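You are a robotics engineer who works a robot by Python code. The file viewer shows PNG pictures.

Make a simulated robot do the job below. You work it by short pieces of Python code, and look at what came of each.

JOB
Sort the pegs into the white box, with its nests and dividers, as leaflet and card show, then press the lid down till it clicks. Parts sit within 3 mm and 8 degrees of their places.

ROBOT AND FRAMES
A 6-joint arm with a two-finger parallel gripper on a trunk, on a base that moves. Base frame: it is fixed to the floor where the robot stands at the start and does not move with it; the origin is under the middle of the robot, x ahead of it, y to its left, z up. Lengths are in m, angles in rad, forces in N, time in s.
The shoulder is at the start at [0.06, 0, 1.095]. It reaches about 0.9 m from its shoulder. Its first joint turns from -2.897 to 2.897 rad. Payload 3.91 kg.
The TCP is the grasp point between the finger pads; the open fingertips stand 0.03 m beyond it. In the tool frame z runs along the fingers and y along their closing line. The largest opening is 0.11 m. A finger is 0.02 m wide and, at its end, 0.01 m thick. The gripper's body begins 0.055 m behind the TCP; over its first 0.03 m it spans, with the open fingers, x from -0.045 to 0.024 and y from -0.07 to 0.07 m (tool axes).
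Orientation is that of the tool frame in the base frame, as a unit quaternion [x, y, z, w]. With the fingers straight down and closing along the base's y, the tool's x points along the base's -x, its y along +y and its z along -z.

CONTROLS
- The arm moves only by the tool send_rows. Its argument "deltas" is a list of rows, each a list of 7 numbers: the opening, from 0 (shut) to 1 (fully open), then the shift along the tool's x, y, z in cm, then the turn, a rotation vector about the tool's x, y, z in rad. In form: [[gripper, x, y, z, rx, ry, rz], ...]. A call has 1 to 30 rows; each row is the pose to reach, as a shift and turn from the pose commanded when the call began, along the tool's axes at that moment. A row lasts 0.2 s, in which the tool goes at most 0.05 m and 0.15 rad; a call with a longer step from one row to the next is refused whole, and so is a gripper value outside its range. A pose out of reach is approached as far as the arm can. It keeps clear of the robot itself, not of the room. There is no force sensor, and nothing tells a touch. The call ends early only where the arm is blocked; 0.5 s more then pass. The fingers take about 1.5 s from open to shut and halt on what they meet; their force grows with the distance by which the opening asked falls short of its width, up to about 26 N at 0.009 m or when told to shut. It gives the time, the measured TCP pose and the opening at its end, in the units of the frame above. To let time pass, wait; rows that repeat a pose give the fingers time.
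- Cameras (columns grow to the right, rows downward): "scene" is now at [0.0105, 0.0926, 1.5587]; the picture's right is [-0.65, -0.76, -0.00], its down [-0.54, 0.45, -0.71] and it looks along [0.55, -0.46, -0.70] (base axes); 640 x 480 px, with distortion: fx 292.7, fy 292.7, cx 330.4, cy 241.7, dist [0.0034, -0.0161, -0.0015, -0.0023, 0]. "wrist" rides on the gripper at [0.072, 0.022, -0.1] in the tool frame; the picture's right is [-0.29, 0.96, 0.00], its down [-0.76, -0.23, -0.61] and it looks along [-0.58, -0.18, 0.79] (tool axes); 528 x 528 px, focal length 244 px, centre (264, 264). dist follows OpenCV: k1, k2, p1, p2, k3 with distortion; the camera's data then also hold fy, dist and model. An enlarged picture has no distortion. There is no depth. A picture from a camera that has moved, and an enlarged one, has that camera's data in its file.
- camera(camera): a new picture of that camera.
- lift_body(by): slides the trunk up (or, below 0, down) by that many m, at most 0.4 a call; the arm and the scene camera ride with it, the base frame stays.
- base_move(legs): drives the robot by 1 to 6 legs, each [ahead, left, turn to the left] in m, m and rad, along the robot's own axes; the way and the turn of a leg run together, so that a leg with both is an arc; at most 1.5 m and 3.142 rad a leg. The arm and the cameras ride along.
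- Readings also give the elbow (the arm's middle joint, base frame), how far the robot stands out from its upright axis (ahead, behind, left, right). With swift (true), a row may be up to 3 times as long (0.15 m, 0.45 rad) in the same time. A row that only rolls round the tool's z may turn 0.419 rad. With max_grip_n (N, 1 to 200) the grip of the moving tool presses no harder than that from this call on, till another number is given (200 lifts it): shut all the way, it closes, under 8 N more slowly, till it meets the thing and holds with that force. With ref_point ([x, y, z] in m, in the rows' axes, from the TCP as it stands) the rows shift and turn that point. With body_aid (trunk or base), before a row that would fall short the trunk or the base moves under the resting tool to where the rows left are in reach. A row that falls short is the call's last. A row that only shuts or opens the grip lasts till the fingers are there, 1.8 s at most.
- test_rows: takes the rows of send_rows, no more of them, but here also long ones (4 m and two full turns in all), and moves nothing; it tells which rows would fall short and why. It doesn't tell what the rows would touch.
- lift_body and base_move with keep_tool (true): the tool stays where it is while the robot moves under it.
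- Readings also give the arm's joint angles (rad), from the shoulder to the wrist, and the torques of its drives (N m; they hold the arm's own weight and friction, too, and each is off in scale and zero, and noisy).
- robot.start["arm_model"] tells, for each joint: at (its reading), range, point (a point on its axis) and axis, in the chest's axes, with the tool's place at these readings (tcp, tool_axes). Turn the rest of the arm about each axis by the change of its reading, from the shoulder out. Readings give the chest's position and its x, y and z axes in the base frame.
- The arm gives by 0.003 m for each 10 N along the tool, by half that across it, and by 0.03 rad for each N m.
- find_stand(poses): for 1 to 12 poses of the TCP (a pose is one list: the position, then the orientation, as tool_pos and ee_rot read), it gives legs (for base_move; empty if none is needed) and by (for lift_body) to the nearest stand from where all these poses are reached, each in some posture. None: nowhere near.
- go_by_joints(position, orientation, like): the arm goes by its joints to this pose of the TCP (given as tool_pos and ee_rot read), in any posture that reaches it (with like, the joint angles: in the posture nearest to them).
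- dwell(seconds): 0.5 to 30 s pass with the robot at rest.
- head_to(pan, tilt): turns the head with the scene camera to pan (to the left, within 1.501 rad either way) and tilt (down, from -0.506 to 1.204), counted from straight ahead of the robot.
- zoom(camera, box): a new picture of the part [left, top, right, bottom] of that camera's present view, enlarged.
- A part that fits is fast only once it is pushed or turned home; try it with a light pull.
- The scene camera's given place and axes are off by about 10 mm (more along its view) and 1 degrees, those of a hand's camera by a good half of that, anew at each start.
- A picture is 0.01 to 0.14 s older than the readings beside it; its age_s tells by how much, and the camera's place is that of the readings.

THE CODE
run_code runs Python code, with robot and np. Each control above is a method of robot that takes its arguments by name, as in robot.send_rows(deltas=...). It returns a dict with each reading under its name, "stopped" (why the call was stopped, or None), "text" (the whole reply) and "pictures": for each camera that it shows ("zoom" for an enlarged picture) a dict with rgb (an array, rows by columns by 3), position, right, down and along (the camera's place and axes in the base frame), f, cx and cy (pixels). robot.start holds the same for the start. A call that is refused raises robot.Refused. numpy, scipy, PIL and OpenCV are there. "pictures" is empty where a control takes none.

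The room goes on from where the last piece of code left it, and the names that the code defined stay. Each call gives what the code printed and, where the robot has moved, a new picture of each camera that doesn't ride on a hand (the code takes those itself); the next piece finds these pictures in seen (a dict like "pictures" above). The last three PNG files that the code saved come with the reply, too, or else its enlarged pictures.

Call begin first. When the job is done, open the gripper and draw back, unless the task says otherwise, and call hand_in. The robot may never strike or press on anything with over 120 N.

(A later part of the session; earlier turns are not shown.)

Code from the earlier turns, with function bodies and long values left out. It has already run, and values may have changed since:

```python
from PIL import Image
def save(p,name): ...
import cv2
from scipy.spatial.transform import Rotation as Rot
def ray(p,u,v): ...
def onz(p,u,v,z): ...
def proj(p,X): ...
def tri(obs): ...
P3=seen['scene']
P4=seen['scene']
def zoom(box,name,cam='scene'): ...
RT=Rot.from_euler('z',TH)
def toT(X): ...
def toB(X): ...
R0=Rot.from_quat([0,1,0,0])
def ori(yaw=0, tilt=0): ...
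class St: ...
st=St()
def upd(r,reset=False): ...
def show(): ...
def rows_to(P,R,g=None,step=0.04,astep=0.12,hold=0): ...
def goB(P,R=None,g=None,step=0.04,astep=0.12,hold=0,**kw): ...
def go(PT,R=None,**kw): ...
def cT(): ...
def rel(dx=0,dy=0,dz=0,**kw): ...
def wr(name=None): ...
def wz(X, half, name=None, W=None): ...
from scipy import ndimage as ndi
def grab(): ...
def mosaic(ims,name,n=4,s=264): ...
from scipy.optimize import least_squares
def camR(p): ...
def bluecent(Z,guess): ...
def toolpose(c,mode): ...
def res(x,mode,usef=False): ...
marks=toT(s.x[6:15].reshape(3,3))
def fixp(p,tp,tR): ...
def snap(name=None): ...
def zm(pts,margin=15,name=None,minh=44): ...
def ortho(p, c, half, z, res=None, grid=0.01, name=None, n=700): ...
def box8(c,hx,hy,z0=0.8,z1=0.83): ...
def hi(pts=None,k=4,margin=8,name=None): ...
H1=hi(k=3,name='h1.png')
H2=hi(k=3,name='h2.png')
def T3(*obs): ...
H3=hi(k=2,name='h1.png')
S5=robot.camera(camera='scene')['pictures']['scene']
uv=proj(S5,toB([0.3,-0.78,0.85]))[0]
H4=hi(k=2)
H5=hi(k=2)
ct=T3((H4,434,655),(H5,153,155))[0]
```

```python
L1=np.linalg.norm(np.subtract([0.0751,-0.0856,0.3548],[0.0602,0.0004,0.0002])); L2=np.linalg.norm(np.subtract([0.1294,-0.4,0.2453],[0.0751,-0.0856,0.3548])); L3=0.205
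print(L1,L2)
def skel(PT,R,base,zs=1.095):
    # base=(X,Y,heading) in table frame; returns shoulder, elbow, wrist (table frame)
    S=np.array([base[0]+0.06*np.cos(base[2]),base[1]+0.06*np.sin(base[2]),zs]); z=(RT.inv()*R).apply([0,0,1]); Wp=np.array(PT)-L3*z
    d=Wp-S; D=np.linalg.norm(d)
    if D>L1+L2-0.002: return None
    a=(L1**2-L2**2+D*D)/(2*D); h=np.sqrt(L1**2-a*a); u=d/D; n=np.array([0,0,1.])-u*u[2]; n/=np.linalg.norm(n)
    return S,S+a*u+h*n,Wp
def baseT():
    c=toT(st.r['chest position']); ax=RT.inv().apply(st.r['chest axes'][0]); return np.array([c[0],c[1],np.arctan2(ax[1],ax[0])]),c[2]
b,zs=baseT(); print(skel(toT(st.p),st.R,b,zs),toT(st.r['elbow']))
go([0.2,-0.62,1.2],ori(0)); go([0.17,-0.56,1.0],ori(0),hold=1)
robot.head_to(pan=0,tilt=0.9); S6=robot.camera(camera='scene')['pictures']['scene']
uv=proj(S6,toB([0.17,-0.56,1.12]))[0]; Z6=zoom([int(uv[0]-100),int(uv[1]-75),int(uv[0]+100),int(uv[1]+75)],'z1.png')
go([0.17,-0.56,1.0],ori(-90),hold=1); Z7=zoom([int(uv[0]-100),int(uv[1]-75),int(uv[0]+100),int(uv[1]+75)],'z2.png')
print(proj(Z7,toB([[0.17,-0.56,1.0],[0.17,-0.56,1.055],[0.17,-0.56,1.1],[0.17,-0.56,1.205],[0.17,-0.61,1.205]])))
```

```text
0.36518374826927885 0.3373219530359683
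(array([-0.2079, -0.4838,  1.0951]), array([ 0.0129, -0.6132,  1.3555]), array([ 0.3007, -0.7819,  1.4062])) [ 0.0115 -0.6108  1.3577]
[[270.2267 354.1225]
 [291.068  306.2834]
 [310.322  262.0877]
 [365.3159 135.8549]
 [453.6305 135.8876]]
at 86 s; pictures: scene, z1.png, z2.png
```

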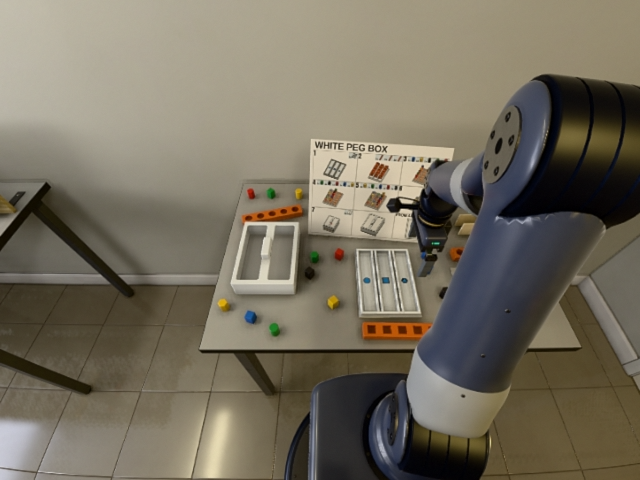

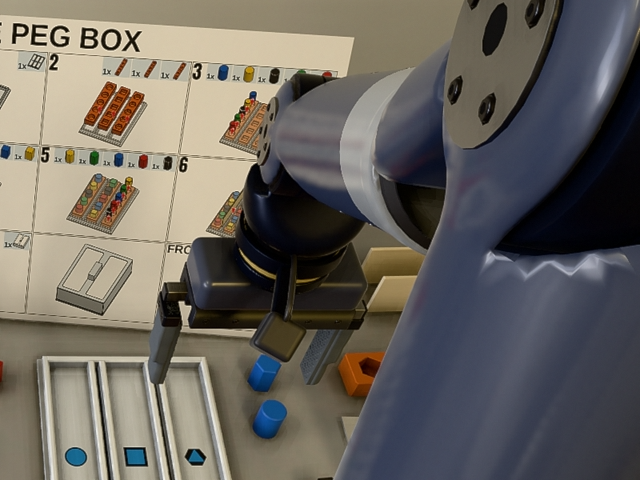

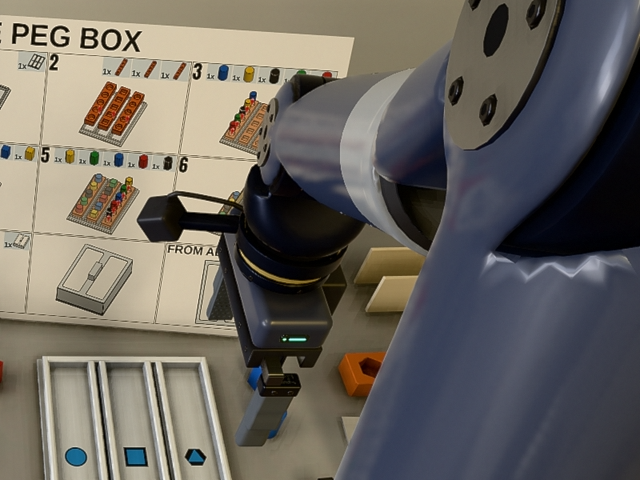

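```python
def toolray(p,u,v):
    o,d=ray(p,u,v); return p['tR'].inv().apply(o-p['tp']),p['tR'].inv().apply(d)
for (u,v),y in [((484,725),-0.055),((531,797),-0.055),((1068,562),0.055),((1074,660),0.055)]:
    o,d=toolray(H1,u,v); print(o+d*(y-o[1])/d[1], o+d*(0.03-o[2])/d[2])
from scipy.spatial import ConvexHull, cKDTree
HUE={'red':(0,7),'orange':(12,7),'yellow':(24,6),'green':(65,16),'blue':(107,10)}
def cmask(p,col):
    im=cv2.GaussianBlur(p['rgb'].astype(np.uint8),(0,0),0.8); hsv=cv2.cvtColor(im,cv2.COLOR_RGB2HSV).astype(int)
    if col=='black':
        return hsv[...,2]<st.blk
    h,w=HUE[col]; dh=np.abs((hsv[...,0]-h+90)%180-90)
    return (dh<=w)&(hsv[...,1]>(150 if col in('yellow','orange','red') else 115))
st.blk=62
def prism(poly,h,b=0.0007):
    poly=np.array(poly); r=np.linalg.norm(poly,axis=1)[:,None]; ins=poly*(1-b*1.2/r)
    return np.vstack([np.c_[ins,np.zeros(len(poly))],np.c_[poly,np.full(len(poly),b)],np.c_[poly,np.full(len(poly),h-b)],np.c_[ins,np.full(len(poly),h)]])
def rect(l,w,b=0.0007): return [(sx*(l/2-bx),sy*(w/2-by)) for sx in(-1,1) for sy in(-1,1) for bx,by in((b,0),(0,b))]
def ngon(n,af): return [(af/2/np.cos(np.pi/n)*np.cos((i+.5)*2*np.pi/n),af/2/np.cos(np.pi/n)*np.sin((i+.5)*2*np.pi/n)) for i in range(n)]
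def shape(kind,w,h,l=None):
    if kind=='rd': return prism(ngon(32,w),h)
    if kind=='hex': return prism(ngon(6,w),h)
    if kind=='sq': return prism(rect(w,w),h)
    return prism(rect(l,w),h)
def place(V,x,y,z,yaw): return Rot.from_euler('z',yaw,degrees=True).apply(V)+[x,y,z]
def sdist(poly,pts):
    a=poly; b=np.roll(poly,-1,0); e=b-a; n=np.c_[e[:,1],-e[:,0]]; n/=np.linalg.norm(n,axis=1)[:,None]+1e-12
    return ((pts[:,None,:]-a[None])*n[None]).sum(2).max(1)
def hull2(p,V):
    uv=proj(p,toB(V)); return uv[ConvexHull(uv).vertices]
def robomask(p,opening):
    m=np.zeros(p['rgb'].shape[:2],np.uint8)
    parts=[[(x,s*y,z) for x in(-0.0115,0.0115) for y,z in((opening/2-0.0015,0.031),(opening/2+0.012,0.031),(opening/2-0.0015,-0.06),(opening/2+0.02,-0.06),(opening/2+0.02,0.0))] for s in(-1,1)]
    parts.append([(x,y,z) for x in(-0.045,0.025) for y in(-0.075,0.075) for z in(-0.054,-0.075)])
    for V in parts:
        uv=proj(p,p['tp']+p['tR'].apply(V)); cv2.fillConvexPoly(m,cv2.convexHull(np.clip(uv,-2e4,2e4).astype(np.int32)),1)
    return m>0
def outline(p,col,V,opening=None,grow=0.012):
    m=cmask(p,col); poly=hull2(p,V); dist=np.linalg.norm(toB(V.mean(0))-p['position']); g=grow*p['f']/dist
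    rm=robomask(p,p.get('open',0.11) if opening is None else opening)
    roi=np.zeros(m.shape,np.uint8); cv2.fillConvexPoly(roi,poly.astype(np.int32),1); core=roi>0
    roi=cv2.dilate(roi,cv2.getStructuringElement(cv2.MORPH_ELLIPSE,(2*int(g)+1,)*2))>0
    m=m&roi&~rm; m=cv2.morphologyEx(m.astype(np.uint8),cv2.MORPH_OPEN,np.ones((3,3)))
    m=cv2.morphologyEx(m,cv2.MORPH_CLOSE,np.ones((7,7)))
    lab,n=ndi.label(m)
    if n==0: return np.zeros((0,2))
    sc=ndi.sum(core,lab,range(1,n+1)); m=np.isin(lab,1+np.nonzero(sc>=max(1,0.15*sc.max()))[0]); m=ndi.binary_fill_holes(m)
    cs,_=cv2.findContours(m.astype(np.uint8),cv2.RETR_EXTERNAL,cv2.CHAIN_APPROX_NONE)
    if not cs: return np.zeros((0,2))
    pts=np.vstack([c[:,0] for c in cs]); bad=cv2.dilate((rm|~roi).astype(np.uint8),np.ones((7,7)))>0; bad[:3]=bad[-3:]=True; bad[:,:3]=bad[:,-3:]=True
    pts=pts[~bad[pts[:,1],pts[:,0]]]; return pts[::max(1,len(pts)//400)].astype(float)
def fitsil(model,x0,views,col,grow=0.012,iters=2):
    x=np.array(x0,float)
    for it in range(iters):
        obs=[outline(p,col,model(x),grow=grow if it==0 else 0.004) for p in views]
        def f(x):
            V=model(x); return np.concatenate([(sdist(hull2(p,V),o)+0.5)*((toB(V.mean(0))-p['position'])@p['along'])/p['f']*1000 for p,o in zip(views,obs) if len(o)])
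        if it==0: x=least_squares(f,x,x_scale='jac',loss='soft_l1',f_scale=0.5).x
        s=least_squares(f,x,x_scale='jac',loss='cauchy',f_scale=0.3); x=s.x
    st.obs=obs; return x,float(np.median(np.abs(s.fun))),float(np.mean(np.abs(s.fun)<0.6))
def over(p,Vs,s=300,pts=None,pad=0.25,lines=()):
    if isinstance(Vs,np.ndarray): Vs=[Vs]
    uv=proj(p,toB(np.vstack(Vs))); c=(uv.min(0)+uv.max(0))/2; h=(uv.max(0)-uv.min(0)).max()/2*(1+pad)+5; k=s/2/h
    M=np.array([[k,0,s/2-k*c[0]],[0,k,s/2-k*c[1]]]); src=p['rgb'].astype(np.uint8)
    if k<0.7: src=cv2.GaussianBlur(src,(0,0),0.4/k)
    im=cv2.warpAffine(src,M,(s,s)); T=lambda q:np.round((q*k+M[:,2])*16).astype(np.int32)
    for V in Vs: cv2.polylines(im,[T(hull2(p,V))],True,(255,0,255),1,cv2.LINE_AA,4)
    for Lp in lines: cv2.polylines(im,[T(proj(p,toB(Lp)))],True,(0,255,255),1,cv2.LINE_AA,4)
    return im
def sheet(ims,name='o.png',n=4):
    ims=list(ims); n=min(n,len(ims))
    while len(ims)%n: ims.append(np.zeros_like(ims[0]))
    Image.fromarray(np.vstack([np.hstack(ims[i:i+n]) for i in range(0,len(ims),n)])).save(name)
ims=[]
m=lambda x: place(shape('sq',x[3],x[4]),x[0],x[1],x[5],x[2]); x,e,fr=fitsil(m,[0.1156,-0.3556,37,0.02,0.032,0.8],[H1,H2,H3],'yellow'); print(x,e,fr); ims+=[over(p,m(x)) for p in(H1,H2)]
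m=lambda x: place(shape('box',x[3],x[4],x[6]),x[0],x[1],x[5],x[2]); x,e,fr=fitsil(m,[0.037,-0.533,89,0.038,0.022,0.8,0.2],[H1,H2,H4],'orange'); print(x,e,fr); ims+=[over(p,m(x)) for p in(H1,H2)]
m=lambda x: place(shape('box',x[3],x[4],x[6]),x[0],x[1],x[5],x[2]); x,e,fr=fitsil(m,[0.288,-0.836,92,0.038,0.022,0.8,0.2],[H5,H4],'orange'); print(x,e,fr); ims+=[over(p,m(x)) for p in(H5,H4)]
m=lambda x: place(shape('hex',x[3],x[4]),x[0],x[1],x[5],x[2]); x,e,fr=fitsil(m,[0.285,-0.645,0,0.02,0.032,0.8],[H1,H4,H5],'blue'); print(x,e,fr); ims+=[over(p,m(x)) for p in(H1,)]
m=lambda x: place(shape('rd',x[2],x[3]),x[0],x[1],x[4],0); x,e,fr=fitsil(m,[0.227,-0.64,0.02,0.032,0.8],[H1,H4,H5],'blue'); print(x,e,fr); ims+=[over(p,m(x)) for p in(H1,)]
sheet(ims)
```

```text
[ 0.01   -0.055   0.0288] [ 0.0095 -0.0558  0.03  ]
[-0.0084 -0.055   0.0286] [-0.0093 -0.0559  0.03  ]
[0.0119 0.055  0.0252] [0.0096 0.0562 0.03  ]
[-0.007   0.055   0.0261] [-0.0095  0.056   0.03  ]
[ 0.1155 -0.3557 36.9474  0.0214  0.0362  0.7961] 0.2043444719183186 0.8234552332912989
[ 0.0366 -0.535  88.7074  0.0411  0.0257  0.7964  0.2029] 0.37714409836561746 0.6436285097192225
[ 0.2884 -0.8366 93.1425  0.0423  0.0187  0.7997  0.2094] 0.3369074359547209 0.7059859154929577
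[ 0.2814 -0.649  -1.3622  0.0208  0.0331  0.8006] 0.2955904154391282 0.7560240963855421
[ 0.2276 -0.6428  0.0229  0.0328  0.8005] 0.22672861360127156 0.798219584569733
at 86 s; pictures: o.png
```

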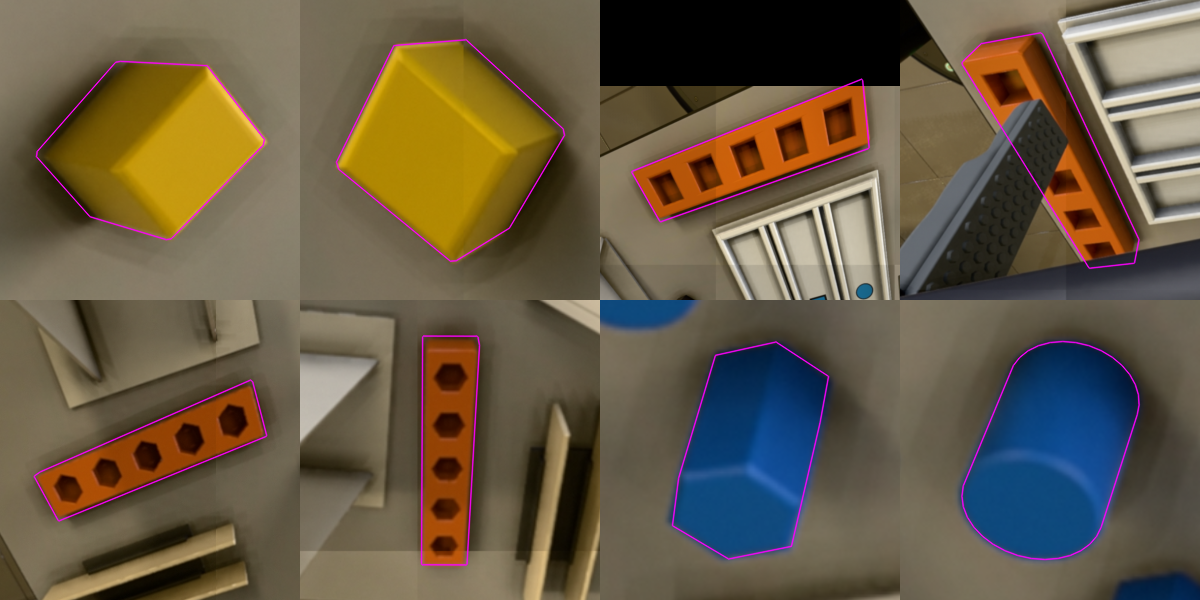

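```python
def prep(p):
    if 'sm' not in p:
        p['sm']=cv2.GaussianBlur(p['rgb'].astype(np.float32),(0,0),1.0); p['rm']=robomask(p,p.get('open',0.11))
    return p
def segs_sil(p,V):
    uv=proj(p,toB(V)); h=ConvexHull(uv).vertices; return np.c_[h,np.roll(h,-1)]
def findedges(p,V,segs,rng,sp=4,thr=2.5):
    prep(p); uv=proj(p,toB(V)); dep=(toB(V)-p['position'])@p['along']; out=[]
    for i,j in segs:
        a,b=uv[i],uv[j]; L=np.linalg.norm(b-a)
        if L<3 or min(dep[i],dep[j])<0.02: continue
        e=(b-a)/L; n=np.array([e[1],-e[0]]); k=max(1,min(60,int(L/sp))); ts=(np.arange(k)+.5)/k
        if L>25: ts=0.06+0.88*ts
        R=max(3,rng*p['f']/dep[i]); ss=np.arange(-np.ceil(R)-1,np.ceil(R)+1.1,0.5)
        Q=a+ts[:,None,None]*(b-a)+ss[None,:,None]*n
        ok=(Q[...,0].min(1)>1)&(Q[...,1].min(1)>1)&(Q[...,0].max(1)<p['sm'].shape[1]-2)&(Q[...,1].max(1)<p['sm'].shape[0]-2)
        if not ok.any(): continue
        Q=Q[ok]; ok=~p['rm'][Q[...,1].astype(int),Q[...,0].astype(int)].any(1)
        if not ok.any(): continue
        Q=Q[ok].astype(np.float32); pr=sum(cv2.remap(p['sm'],Q[...,0]+np.float32(o*e[0]),Q[...,1]+np.float32(o*e[1]),cv2.INTER_LINEAR) for o in(-1.5,0,1.5))/3
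        g=np.linalg.norm(pr[:,4:]-pr[:,:-4],axis=2)/2
        for q,gg in zip(Q,g):
            m=np.argmax(gg)
            if m==0 or m==len(gg)-1 or gg[m]<thr: continue
            d=0.5*(gg[m-1]-gg[m+1])/(gg[m-1]-2*gg[m]+gg[m+1]-1e-9)
            out.append((i,j,*(q[m+2]+0.5*d*n)))
    return np.array(out).reshape(-1,4)
def fitedge(model,x0,views,inner=None,sil=True,rngs=(0.002,0.0012,0.0008),nsil=None,thr=2.5):
    x=np.array(x0,float)
    for rng in rngs:
        V=model(x); obs=[]
        for p in views:
            sg=list(segs_sil(p,V[:nsil])) if sil else []
            if inner is not None: sg+=list(inner(p,V) if callable(inner) else inner)
            obs.append(findedges(p,V,sg,rng,thr=thr))
        def f(x):
            V=toB(model(x)); out=[]
            for p,o in zip(views,obs):
                if not len(o): continue
                uv=proj(p,V); i=o[:,0].astype(int); j=o[:,1].astype(int); e=uv[j]-uv[i]; e/=np.linalg.norm(e,axis=1)[:,None]; w=o[:,2:]-uv[i]
                out.append((w[:,0]*e[:,1]-w[:,1]*e[:,0])*(((V[i]+V[j])/2-p['position'])@p['along'])/p['f']*1000)
            return np.concatenate(out)
        s=least_squares(f,x,x_scale='jac',loss='cauchy',f_scale=max(0.25,rng*250)); x=s.x
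    return x,round(float(np.median(np.abs(s.fun))),2),len(s.fun)
ims=[]
m=lambda x: place(shape('sq',x[3],x[4]),x[0],x[1],x[5],x[2]); x,e,fr=fitedge(m,[0.1156,-0.3556,37,0.02,0.032,0.8],[H1,H2,H3]); print(x,e,fr); ims+=[over(p,m(x)) for p in(H1,H2)]
m=lambda x: place(shape('box',x[3],x[4],x[6]),x[0],x[1],x[5],x[2]); x,e,fr=fitedge(m,[0.037,-0.535,88.7,0.038,0.022,0.8,0.202],[H1,H2,H4]); print(x,e,fr); ims+=[over(p,m(x)) for p in(H1,H2)]
m=lambda x: place(shape('box',x[3],x[4],x[6]),x[0],x[1],x[5],x[2]); x,e,fr=fitedge(m,[0.288,-0.836,93,0.038,0.022,0.8,0.202],[H5,H4]); print(x,e,fr); ims+=[over(p,m(x)) for p in(H5,H4)]
m=lambda x: place(shape('hex',x[3],x[4]),x[0],x[1],x[5],x[2]); x,e,fr=fitedge(m,[0.2814,-0.649,0,0.02,0.032,0.8],[H1,H4,H5]); print(x,e,fr); ims+=[over(p,m(x)) for p in(H1,)]
m=lambda x: place(shape('rd',x[2],x[3]),x[0],x[1],x[4],0); x,e,fr=fitedge(m,[0.2276,-0.6428,0.022,0.032,0.8],[H1,H4,H5]); print(x,e,fr); ims+=[over(p,m(x)) for p in(H1,)]
sheet(ims)
```

```text
[ 0.1157 -0.3556 37.0519  0.0213  0.0319  0.8003] 0.18 248
[ 0.0353 -0.5343 88.8062  0.0379  0.0213  0.8011  0.2035] 0.09 402
[ 0.2883 -0.8362 92.7821  0.0378  0.0186  0.8024  0.205 ] 0.13 232
[ 0.2812 -0.6492 -8.0787  0.0217  0.0326  0.8008] 0.13 95
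[ 0.2272 -0.6425  0.0234  0.0327  0.801 ] 0.13 87
at 86 s; pictures: o.png
```

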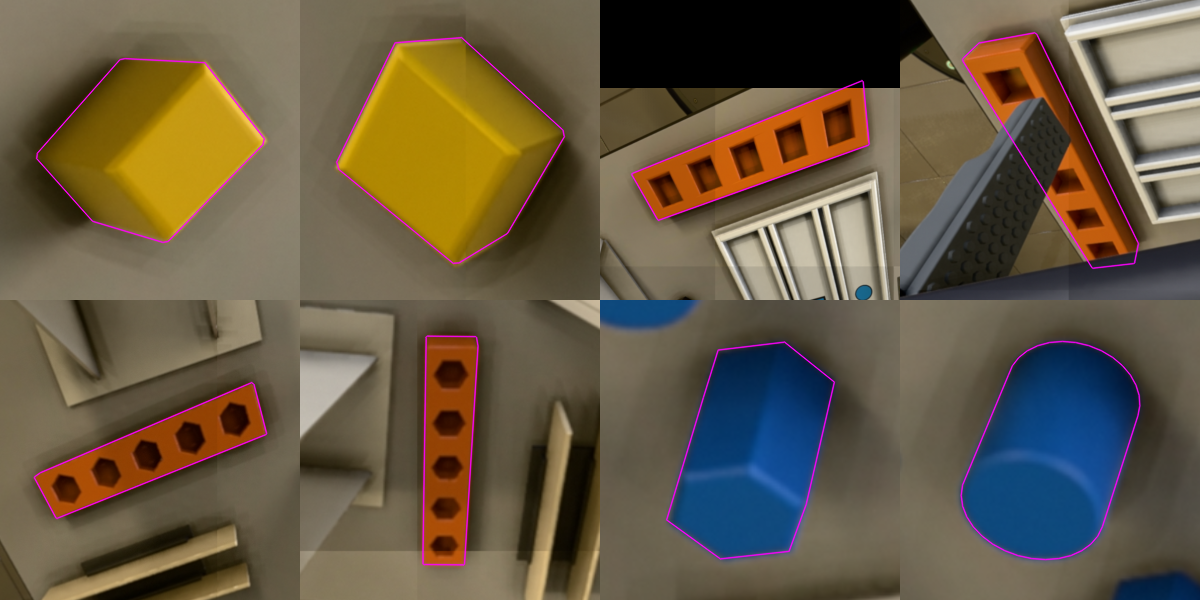

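```python
TV=[]
for P,y in [([0.13,-0.49,0.93],0),([0.25,-0.49,0.93],0),([0.19,-0.52,0.95],90)]:
    go([P[0],P[1],max(P[2],0.95)],ori(y)); go(P,hold=1); snap(); TV.append(hi(box8([0.19,-0.512],0.115,0.09,0.8,0.82),k=3))
go([0.19,-0.5,1.0],ori(0))
a=ortho(TV[0],[0.10,-0.512],(0.03,0.095),0.8195,n=1100,grid=0.005); b=ortho(TV[1],[0.28,-0.512],(0.03,0.095),0.8195,n=1100,grid=0.005)
Image.fromarray(np.vstack([b,a])).save('o.png')
save(dict(rgb=cv2.resize(TV[2]['rgb'],None,fx=0.6,fy=0.6,interpolation=cv2.INTER_AREA)),'h1.png')
```

```text
at 100 s; pictures: scene, o.png, h1.png
```

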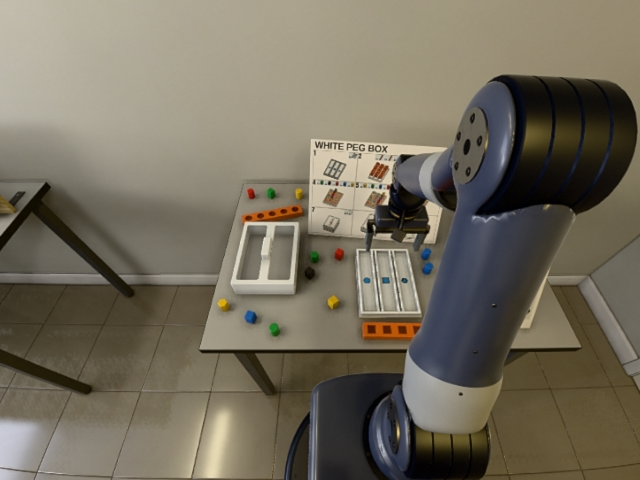

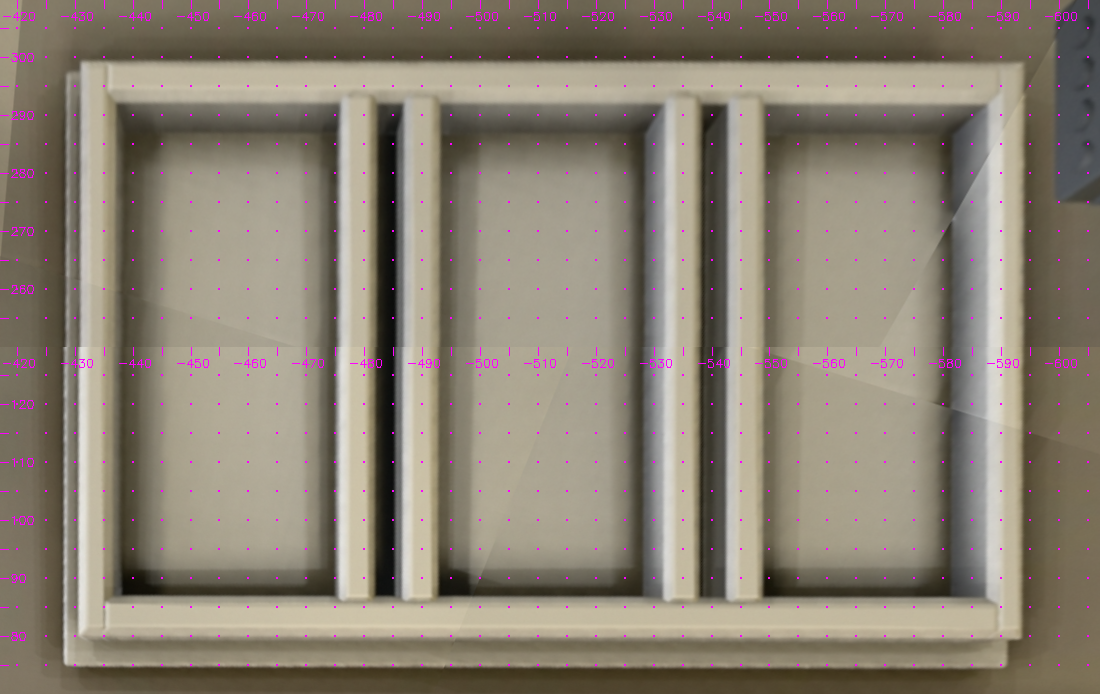

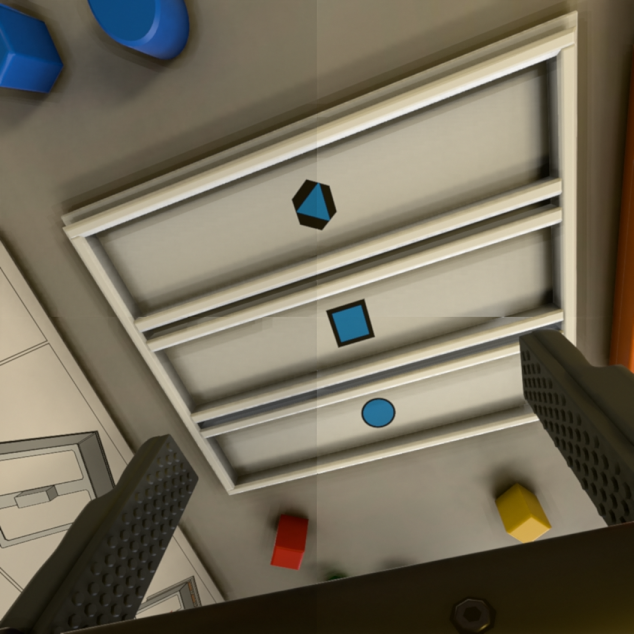

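```python
ZT=0.8007; TRAY=np.array([0.1898,-0.5121,-0.06]); ZF=0.809
_snap=snap
def snap(name=None):
    W=_snap(name); W['open']=st.open; return W
def yawof(R): return (RT.inv()*R*R0.inv()).as_euler('ZYX',degrees=True)[0]
def grip(w,hold=2,**kw):
    st.g=float(np.clip(w/0.11,0,1)); r=upd(robot.send_rows(deltas=[[st.g,0,0,0,0,0,0]]*hold,**kw)); return r['opening']
NL,NW,NH=0.204,0.038,0.0215
def holepoly(kind):
    if kind=='sq': return np.array([(-1,-1),(1,-1),(1,1),(-1,1)])*0.0118
    if kind=='hex': return Rot.from_euler('z',0).apply(np.c_[np.array(ngon(6,0.0238)),np.zeros(6)])[:,:2]
    return np.array(ngon(24,0.0255))
def nestV(kind,k=1.0):
    V=shape('box',NW,NH,NL); n0=len(V); hp=holepoly(kind)*k; segs=[]; out=[V]; n=n0
    for i in range(-2,3):
        out.append(np.c_[hp+[0.04*i,0],np.full(len(hp),NH-0.0005)]); segs+=[(n+j,n+(j+1)%len(hp)) for j in range(len(hp))]; n+=len(hp)
    return np.vstack(out),n0,segs
def nestover(p,V,kind,s=500):
    _,n0,_=nestV(kind); return over(p,V[:n0],s=s,pad=0.05,lines=np.split(V[n0:],5))
def fitnest(kind,x0,views,z=ZT,rngs=(0.003,0.0015,0.001)):
    V,n0,segs=nestV(kind); m=lambda x: place(nestV(kind,x[3])[0],x[0],x[1],z,x[2])
    x,e,n=fitedge(m,list(x0)+[1.0],views,inner=segs,nsil=n0,rngs=rngs); return x,e,n,m(x)
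go([0.08,-0.534,0.98],ori(-45)); go([0.0353,-0.5343,0.98],ori(-91.2),hold=1); snap(); A=hi(box8([0.035,-0.534],0.02,0.1),k=3)
go([0.0353,-0.5343,0.90],g=0.55,hold=2); show(); snap(); B=hi(box8([0.035,-0.534],0.02,0.1),k=3)
ims=[]
for vs in([A],[B],[H1],[A,B,H1]):
    x,e,n,V=fitnest('sq',[0.0353,-0.5343,88.8],vs); print(x,e,n)
sheet([nestover(A,V,'sq'),nestover(B,V,'sq')]); NS=x
```

```text
T [ 0.0369 -0.5346  0.9006] ypr [-91.04  -0.05  -0.1 ] cmd-meas mm [-1.6  0.3 -0.6] open 0.0605 q [ 0.208  0.508  0.     2.244 -0.002  0.391  1.384] stop None
[ 0.0347 -0.534  88.8063  0.9267] 0.09 533
[ 0.0346 -0.5338 88.7646  0.9264] 0.06 645
[ 0.0352 -0.5343 88.8697  0.9254] 0.11 627
[ 0.0347 -0.534  88.8169  0.9257] 0.18 1800
at 104 s; pictures: scene, o.png
```

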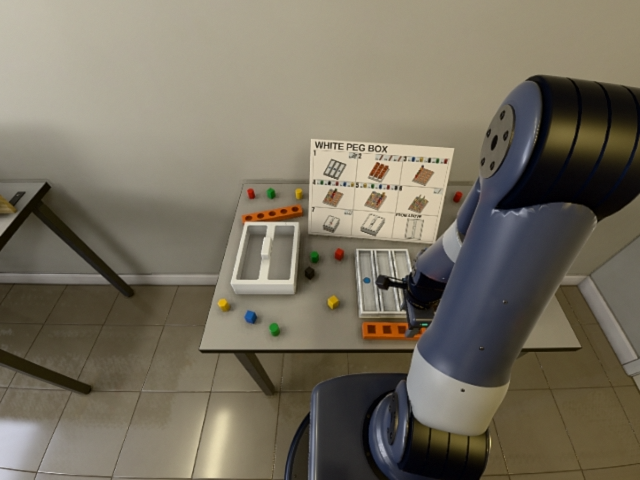

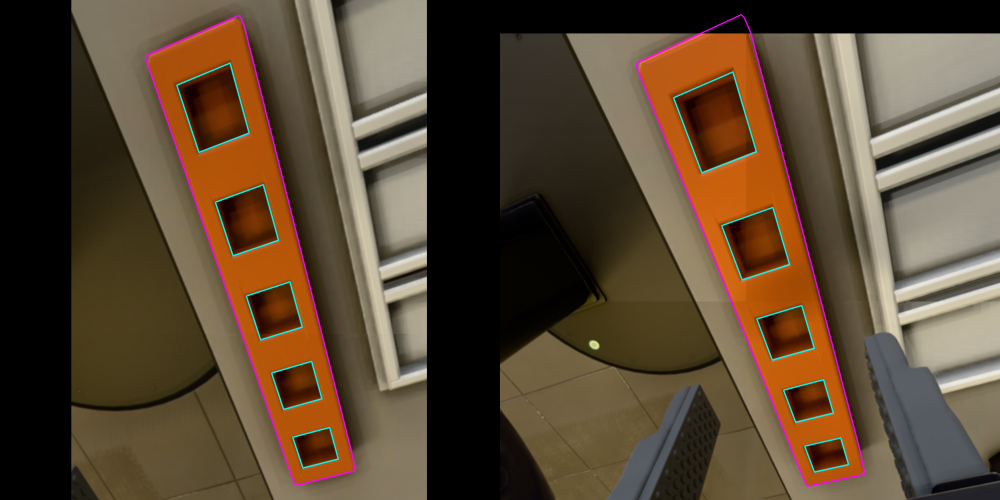

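```python
go([0.0347,-0.534,0.8435],ori(-91.19),g=0.5,step=0.015,hold=2); snap(); C=hi(box8([0.035,-0.534],0.02,0.1),k=3)
x,e,n,V=fitnest('sq',NS[:3],[C],rngs=(0.0015,0.001)); print(x,e,n,'tool',toT(C['tp']),yawof(C['tR']))
print(grip(0,max_grip_n=24)); show()
rel(dz=0.03,step=0.01,hold=1); show(); snap(); D=hi(box8([0.035,-0.534],0.02,0.1,0.83,0.85),k=3)
def inhand(p,V0,x,R_obj0):
    # x: offset in tool frame (3) + rotvec deg (3); V0: model with origin at bottom centre, z up; R_obj0: model->tool nominal
    Vt=(Rot.from_rotvec(np.radians(x[3:6]))*R_obj0).apply(V0)+x[:3]
    return toT(p['tp']+p['tR'].apply(Vt))
RUP=R0.inv()
HK={'sq':0.926,'rd':1.0,'hex':1.0}
def fitheld_nest(kind,p,x0=(0,0,0.0428,0,0,0)):
    V0,n0,segs=nestV(kind,HK[kind]); m=lambda x: inhand(p,V0,x,RUP)
    x,e,n=fitedge(m,x0,[p],inner=segs,nsil=n0,rngs=(0.002,0.001,0.0007)); return x,e,n,m(x)
for p in(C,D):
    x,e,n,V=fitheld_nest('sq',p); print(x,e,n)
sheet([nestover(D,V,'sq',600)])
```

```text
[ 0.0342 -0.5342 88.7906  0.9291] 0.17 655 tool [ 0.0344 -0.5344  0.8435] -91.05238838690451
0.0371
T [ 0.0333 -0.5342  0.8441] ypr [-91.04  -0.2   -0.16] cmd-meas mm [ 1.4  0.2 -0.6] open 0.0371 q [ 0.204  0.735  0.     2.239 -0.009  0.169  1.395] stop None
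T [ 0.0352 -0.5346  0.8741] ypr [-91.04  -0.2   -0.16] cmd-meas mm [-0.5  0.6 -0.6] open 0.0371 q [ 0.204  0.613  0.     2.248 -0.007  0.281  1.391] stop None
[ 0.     -0.0002  0.0436 -0.2787 -0.0213  0.15  ] 0.05 655
[-0.0003  0.0001  0.0434 -0.4177 -0.0255  0.0918] 0.06 607
at 108 s; pictures: scene, o.png
```

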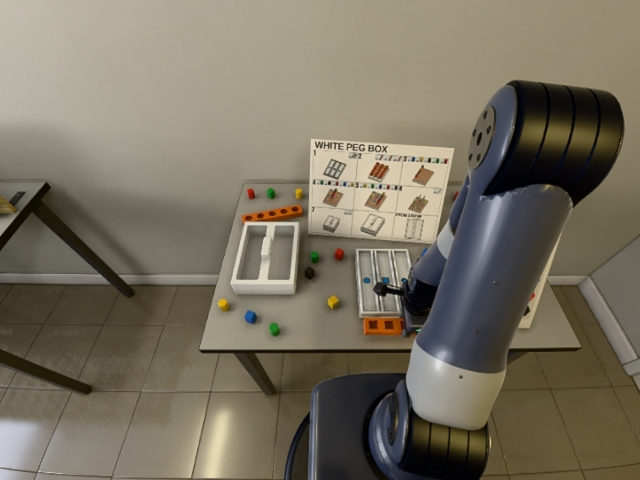

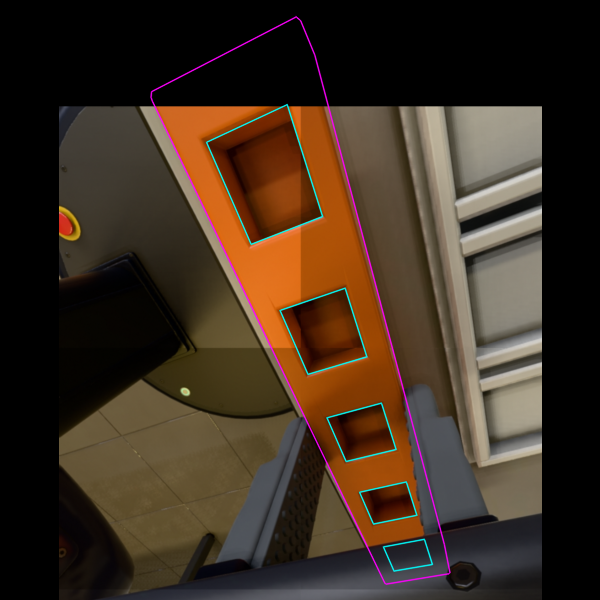

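```python
rel(dz=0.04,step=0.02); go([0.1898,-0.5121,0.91],ori(0),step=0.025,astep=0.1)
def tool_for(objpos,objyaw,x):
    # tool pose that puts the held object (in-hand x) at objpos, upright with yaw
    Ro=RT*Rot.from_euler('z',objyaw,degrees=True); Rh=Rot.from_rotvec(np.radians(x[3:6]))*RUP
    R=Ro*Rh.inv(); return toT(toB(objpos)-R.apply(x[:3])),R
hx=x.copy(); hx[3]=0
P,R=tool_for([TRAY[0],TRAY[1],0.824],TRAY[2],hx); go(P,R,step=0.015,hold=2); show()
snap(); E=hi(box8(TRAY,0.115,0.09,0.8,0.85),k=3); x,e,n,V=fitheld_nest('sq',E,hx); print(x,e,n); print('nest centre',V[:32].mean(0),'tool',toT(E['tp']),yawof(E['tR']))
a=ortho(E,[0.18,-0.512],(0.1,0.095),0.8195,n=800,grid=0.005,name='o.png')
```

```text
T [ 0.1887 -0.5119  0.8662] ypr [ 0.08 -0.07 -0.15] cmd-meas mm [ 0.8 -0.3  1.2] open 0.0371 q [ 0.072  0.799  0.     1.765 -0.007  0.578 -0.066] stop None
[-0.0002  0.0003  0.0434 -0.5387 -0.0228 -0.0003] 0.04 595
nest centre [ 0.1897 -0.5122  0.8341] tool [ 0.1894 -0.5123  0.8668] -0.0038113712541140744
at 114 s; pictures: scene, o.png
```

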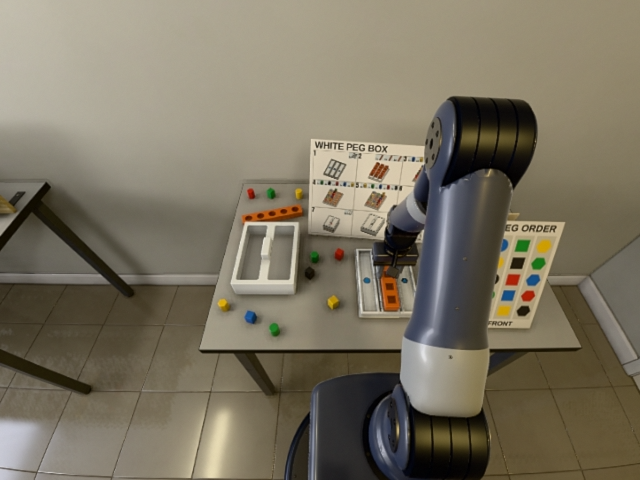

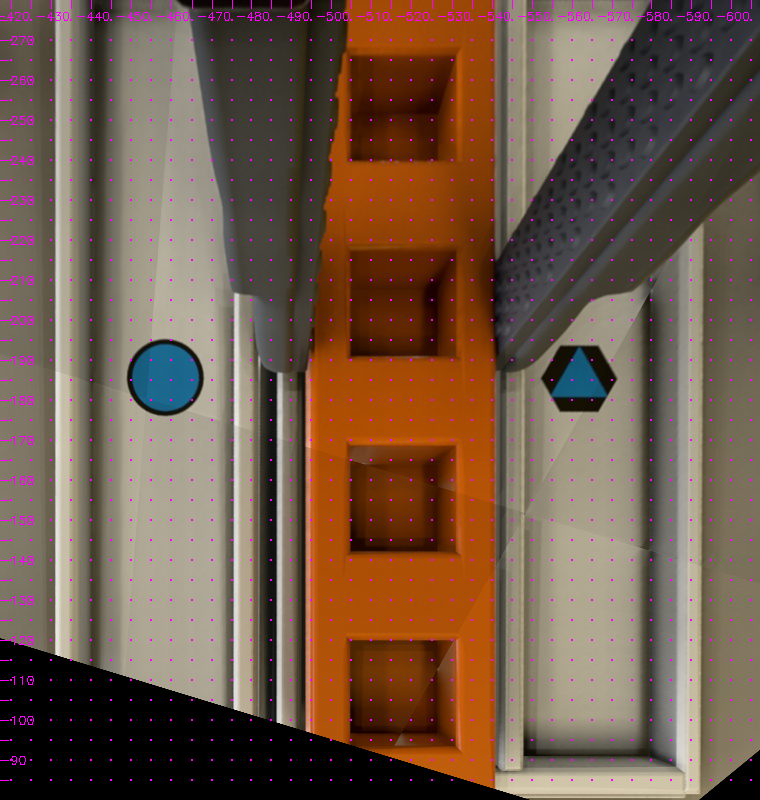

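```python
def marksT(p,idx=(0,2)):
    uv=bluecent(p,marks[list(idx)]); return np.array([toT(onz(p,*q,0.8092)) for q in uv])-marks[list(idx)]
print(marksT(E)*1000)
def tq(): return np.array(st.r['joint torques'])
z0=cT()[2]
for dz in (0.004,0.007,0.010,0.013,0.015):
    go([cT()[0],cT()[1],z0-dz],step=0.003,hold=1); print(dz,np.round(RT.inv().apply(st.p-st.cp)*1000,1),tq())
snap(); F=hi(box8(TRAY,0.115,0.09,0.8,0.85),k=3); x,e,n,V=fitheld_nest('sq',F,hx); print(x,e,n); print('nest centre',V[:32].mean(0)-[0,0,NH/2]); print(marksT(F)*1000)
```

```text
[[-0.0348 -0.0722 -0.0308]
 [-0.1785  0.4911 -0.1344]]
0.004 [ 0.  -1.  -0.8] [ -1.17 -15.72   0.79  -2.56  -0.08  -0.09  -0.07]
0.007 [ 0.4 -0.9  2.1] [ -0.87 -13.     0.75  -0.9   -0.45   0.16  -0.03]
0.01 [-0.2 -0.1  0.2] [ -2.11 -13.36   1.01  -0.82  -0.09   0.06  -0.03]
0.013 [ 0.3 -0.1  1.2] [ -1.78 -13.85   0.93  -1.39  -0.09  -0.07  -0.14]
0.015 [ 0.8 -0.3  0. ] [ -2.1  -13.7    1.16  -1.81  -0.07   0.05  -0.17]
[-0.0001  0.0004  0.0432 -0.7917  0.6663  0.001 ] 0.04 599
nest centre [ 0.1904 -0.5123  0.8094]
[[-0.169  -0.2721 -0.0308]
 [-0.1557  0.5139 -0.1344]]
at 117 s; pictures: scene, 231_zoom.png, 232_zoom.png, 233_zoom.png
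```

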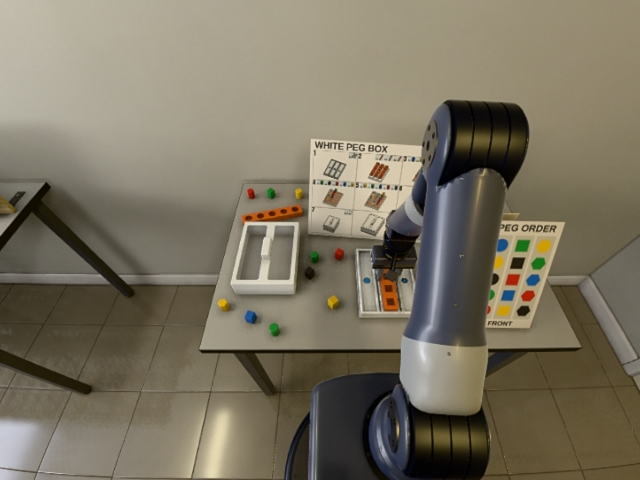

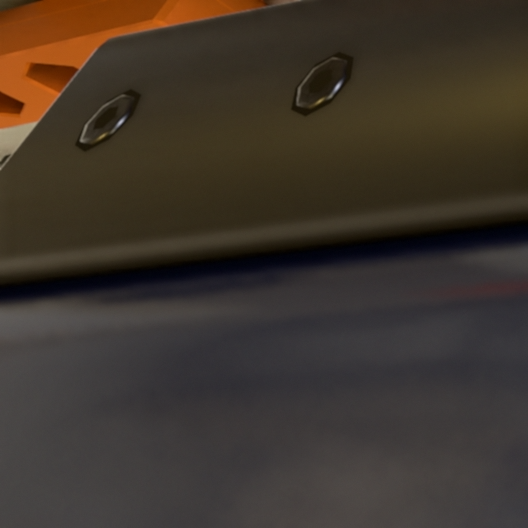

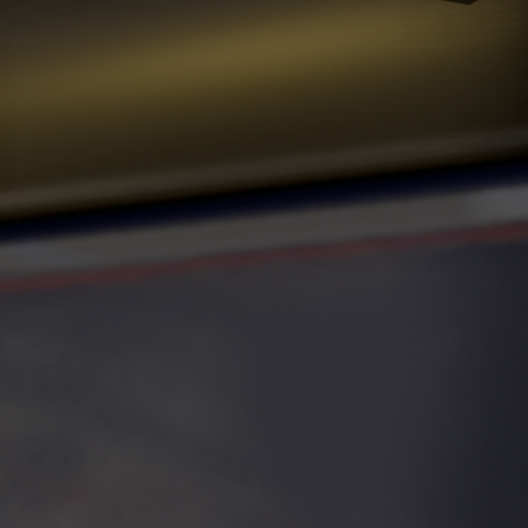

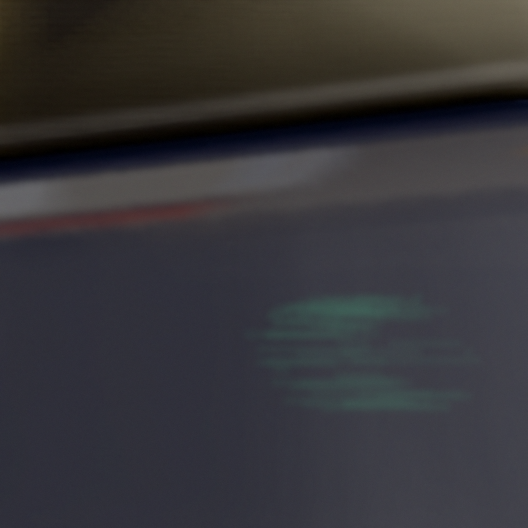

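```python
for dz in (0.0165,0.018):
    go([cT()[0],cT()[1],z0-dz],step=0.003,hold=1); print(dz,np.round(RT.inv().apply(st.p-st.cp)*1000,1),tq())
snap(); F=hi(box8(TRAY,0.115,0.09,0.8,0.85),k=3); x,e,n,V=fitheld_nest('sq',F,hx); print(x,e,n); print('nest centre',V[:32].mean(0)-[0,0,NH/2]); print(marksT(F)*1000)
rel(dz=0.002); grip(0.046); rel(dz=0.02,step=0.01); go([0.17,-0.5,0.97],ori(0),g=1,hold=1)
snap(); G=hi(box8(TRAY,0.115,0.09,0.8,0.85),k=3)
def fitnest6(kind,x0,views,rngs=(0.002,0.001,0.0007)):
    V0,n0,segs=nestV(kind,HK[kind]); m=lambda x: Rot.from_euler('ZYX',x[3:6],degrees=True).apply(V0)+x[:3]
    x,e,n=fitedge(m,x0,views,inner=segs,nsil=n0,rngs=rngs); return x,e,n,m(x)
x,e,n,V=fitnest6('sq',[0.1898,-0.5121,0.809,0,0,0],[G]); print(x,e,n,marksT(G)*1000); sheet([nestover(G,V,'sq',600)])
```

```text
0.0165 [ 0.8 -0.2  1. ] [ -2.1  -12.53   1.11  -1.44  -0.05   0.13  -0.1 ]
0.018 [ 0.8 -0.2  2.5] [ -1.74 -11.06   0.73  -0.63  -0.01  -0.08  -0.1 ]
[-0.0001  0.0004  0.0432 -0.8094  0.3737  0.0074] 0.04 594
nest centre [ 0.1905 -0.5123  0.8081]
[[-0.6252 -0.53   -0.0308]
 [-0.6531  1.0055 -0.1344]]
[ 0.1908 -0.5106  0.8095  0.0135  0.1004  3.2247] 0.08 515 [[ 0.3422  0.2319 -0.0308]
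 [ 0.5295  0.3336 -0.1344]]
at 121 s; pictures: scene, o.png
```

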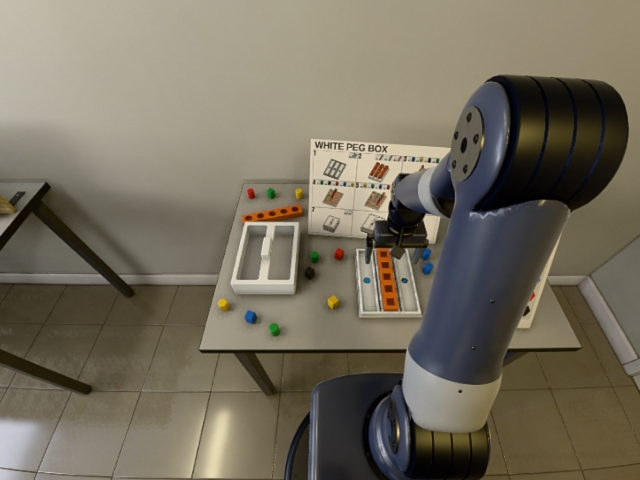

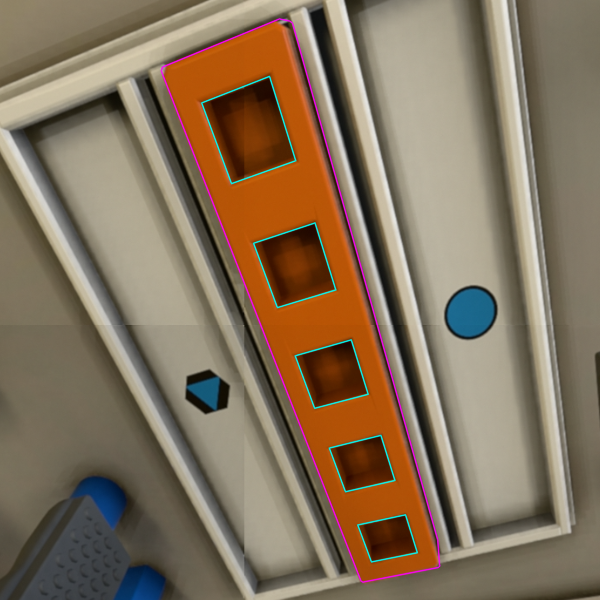

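```python
print('legs',toT(onz(P4,260,387,0)),toT(onz(P4,435,385,0)),toT(onz(P3,355,358,0)),toT(onz(P3,305,295,0)))
print('left table legs',toT(onz(P4,85,385,0)),toT(onz(P4,131,297,0)),toT(onz(P3,193,470,0)),toT(onz(P3,163,371,0)))
print('left table corners',T3((P4,68,186),(P3,95,253)),toT(onz(P3,124,416,0.8)),toT(onz(P3,124,416,0.75)))
print('wall',toT(onz(P4,200,288,0)),toT(onz(P4,500,288,0)),toT(onz(P3,200,337,0)))
print('rear table',toT([-0.4029,-1.3182,0.75]),toT([-1.0829,-0.6166,0.75]),toT([-0.4771,-1.3396,0]))
print('left edge',toT(onz(H3,728,0,0.8007)),toT(onz(H3,748,590,0.8007)))
go([0.1,-0.485,1.2],ori(0))
robot.head_to(pan=1.2,tilt=0.9)
```

```text
legs [ 0.0515 -0.041   0.    ] [ 0.0557 -0.9206  0.    ] [ 0.0682 -0.0463  0.    ] [ 0.5893 -0.0424  0.    ]
left table legs [0.0567 0.8446 0.    ] [ 0.585  0.853 -0.   ] [0.0735 0.8291 0.    ] [0.5951 0.8328 0.    ]
left table corners (array([0.623 , 0.7536, 0.8141]), np.float64(1.2)) [-0.0047  0.7561  0.8   ] [0.0251 0.7738 0.75  ]
wall [0.6532 0.4422 0.    ] [ 0.6442 -1.4897  0.    ] [0.6812 0.6108 0.    ]
rear table [-1.0372 -0.3136  0.75  ] [-1.0667  0.663   0.75  ] [-1.1064 -0.2795  0.    ]
left edge [ 0.1223 -0.0131  0.8007] [ 0.5975 -0.0147  0.8007]
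at 125 s; pictures: scene
```

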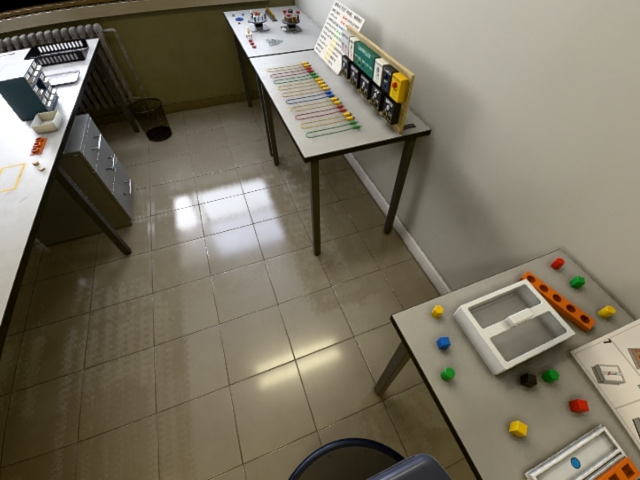

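```python
def drive(X,Y,hd=None):
    b,_=baseT(); hd=b[2] if hd is None else np.radians(hd); d=np.array([X-b[0],Y-b[1]]); c,s=np.cos(b[2]),np.sin(b[2]); legs=[]
    if np.linalg.norm(d)>0.003: legs.append([float(c*d[0]+s*d[1]),float(-s*d[0]+c*d[1]),0])
    if abs(hd-b[2])>0.01: legs.append([0,0,float(hd-b[2])])
    r=upd(robot.base_move(legs=legs),True); b,_=baseT(); print('base',b[:2],np.degrees(b[2]).round(1),r['stopped'])
    if r['stopped']: raise RuntimeError(r['text'])
drive(-0.42,-0.483); drive(-0.42,0.37,-90); show()
robot.head_to(pan=1.0,tilt=1.1)
```

```text
base [-0.4198 -0.482 ] 0.0 None
base [-0.4212  0.3652] -89.5 None
T [-0.4208 -0.0041  1.1999] ypr [-89.5   -0.1    0.05] cmd-meas mm [0. 0. 0.] open 0.1098 q [ 0.007  0.017  0.     1.627  0.003  1.497 -0.005] stop None
at 136 s; pictures: scene
```

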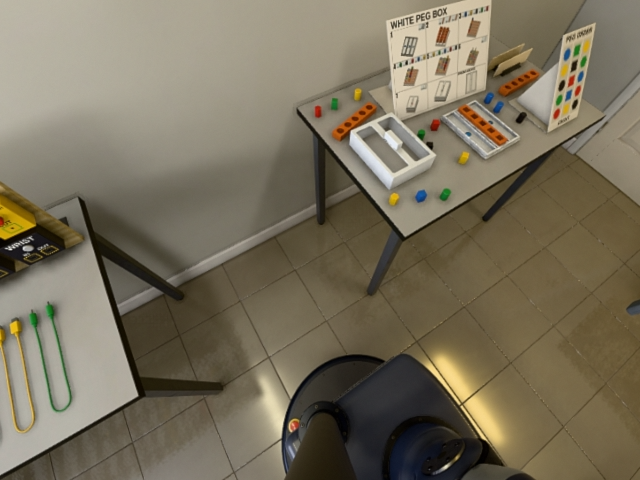

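```python
S7=seen['scene']; print(toT(onz(S7,141,397,0.8)),toT(onz(S7,79,196,0.8)),toT(onz(S7,403,236,0.8)))
drive(0.26,0.37,-90); drive(0.26,0.25,-90); show()
robot.head_to(pan=0,tilt=1.0)
go([0.45,-0.13,1.2],ori(-90)); go([0.47,-0.13,1.0],ori(-90),hold=1); show(); snap(); A=hi(k=2); Image.fromarray(A['rgb'][:700]).save('h1.png')
```

```text
[0.0008 0.7515 0.8   ] [0.6447 0.7567 0.8   ] [0.0108 0.0072 0.8   ]
base [0.2634 0.369 ] -89.6 None
base [0.2601 0.2506] -89.6 None
T [ 0.2603 -0.1178  1.1999] ypr [-89.76  -0.1    0.05] cmd-meas mm [0. 0. 0.] open 0.1098 q [ 0.007  0.017  0.     1.627  0.002  1.497 -0.005] stop None
T [ 0.4701 -0.131   0.9997] ypr [-89.76  -0.21   0.09] cmd-meas mm [-0.1  1.   0.3] open 0.1098 q [-0.569  0.463  0.     1.768  0.002  0.909  0.571] stop None
at 146 s; pictures: scene, h1.png
```

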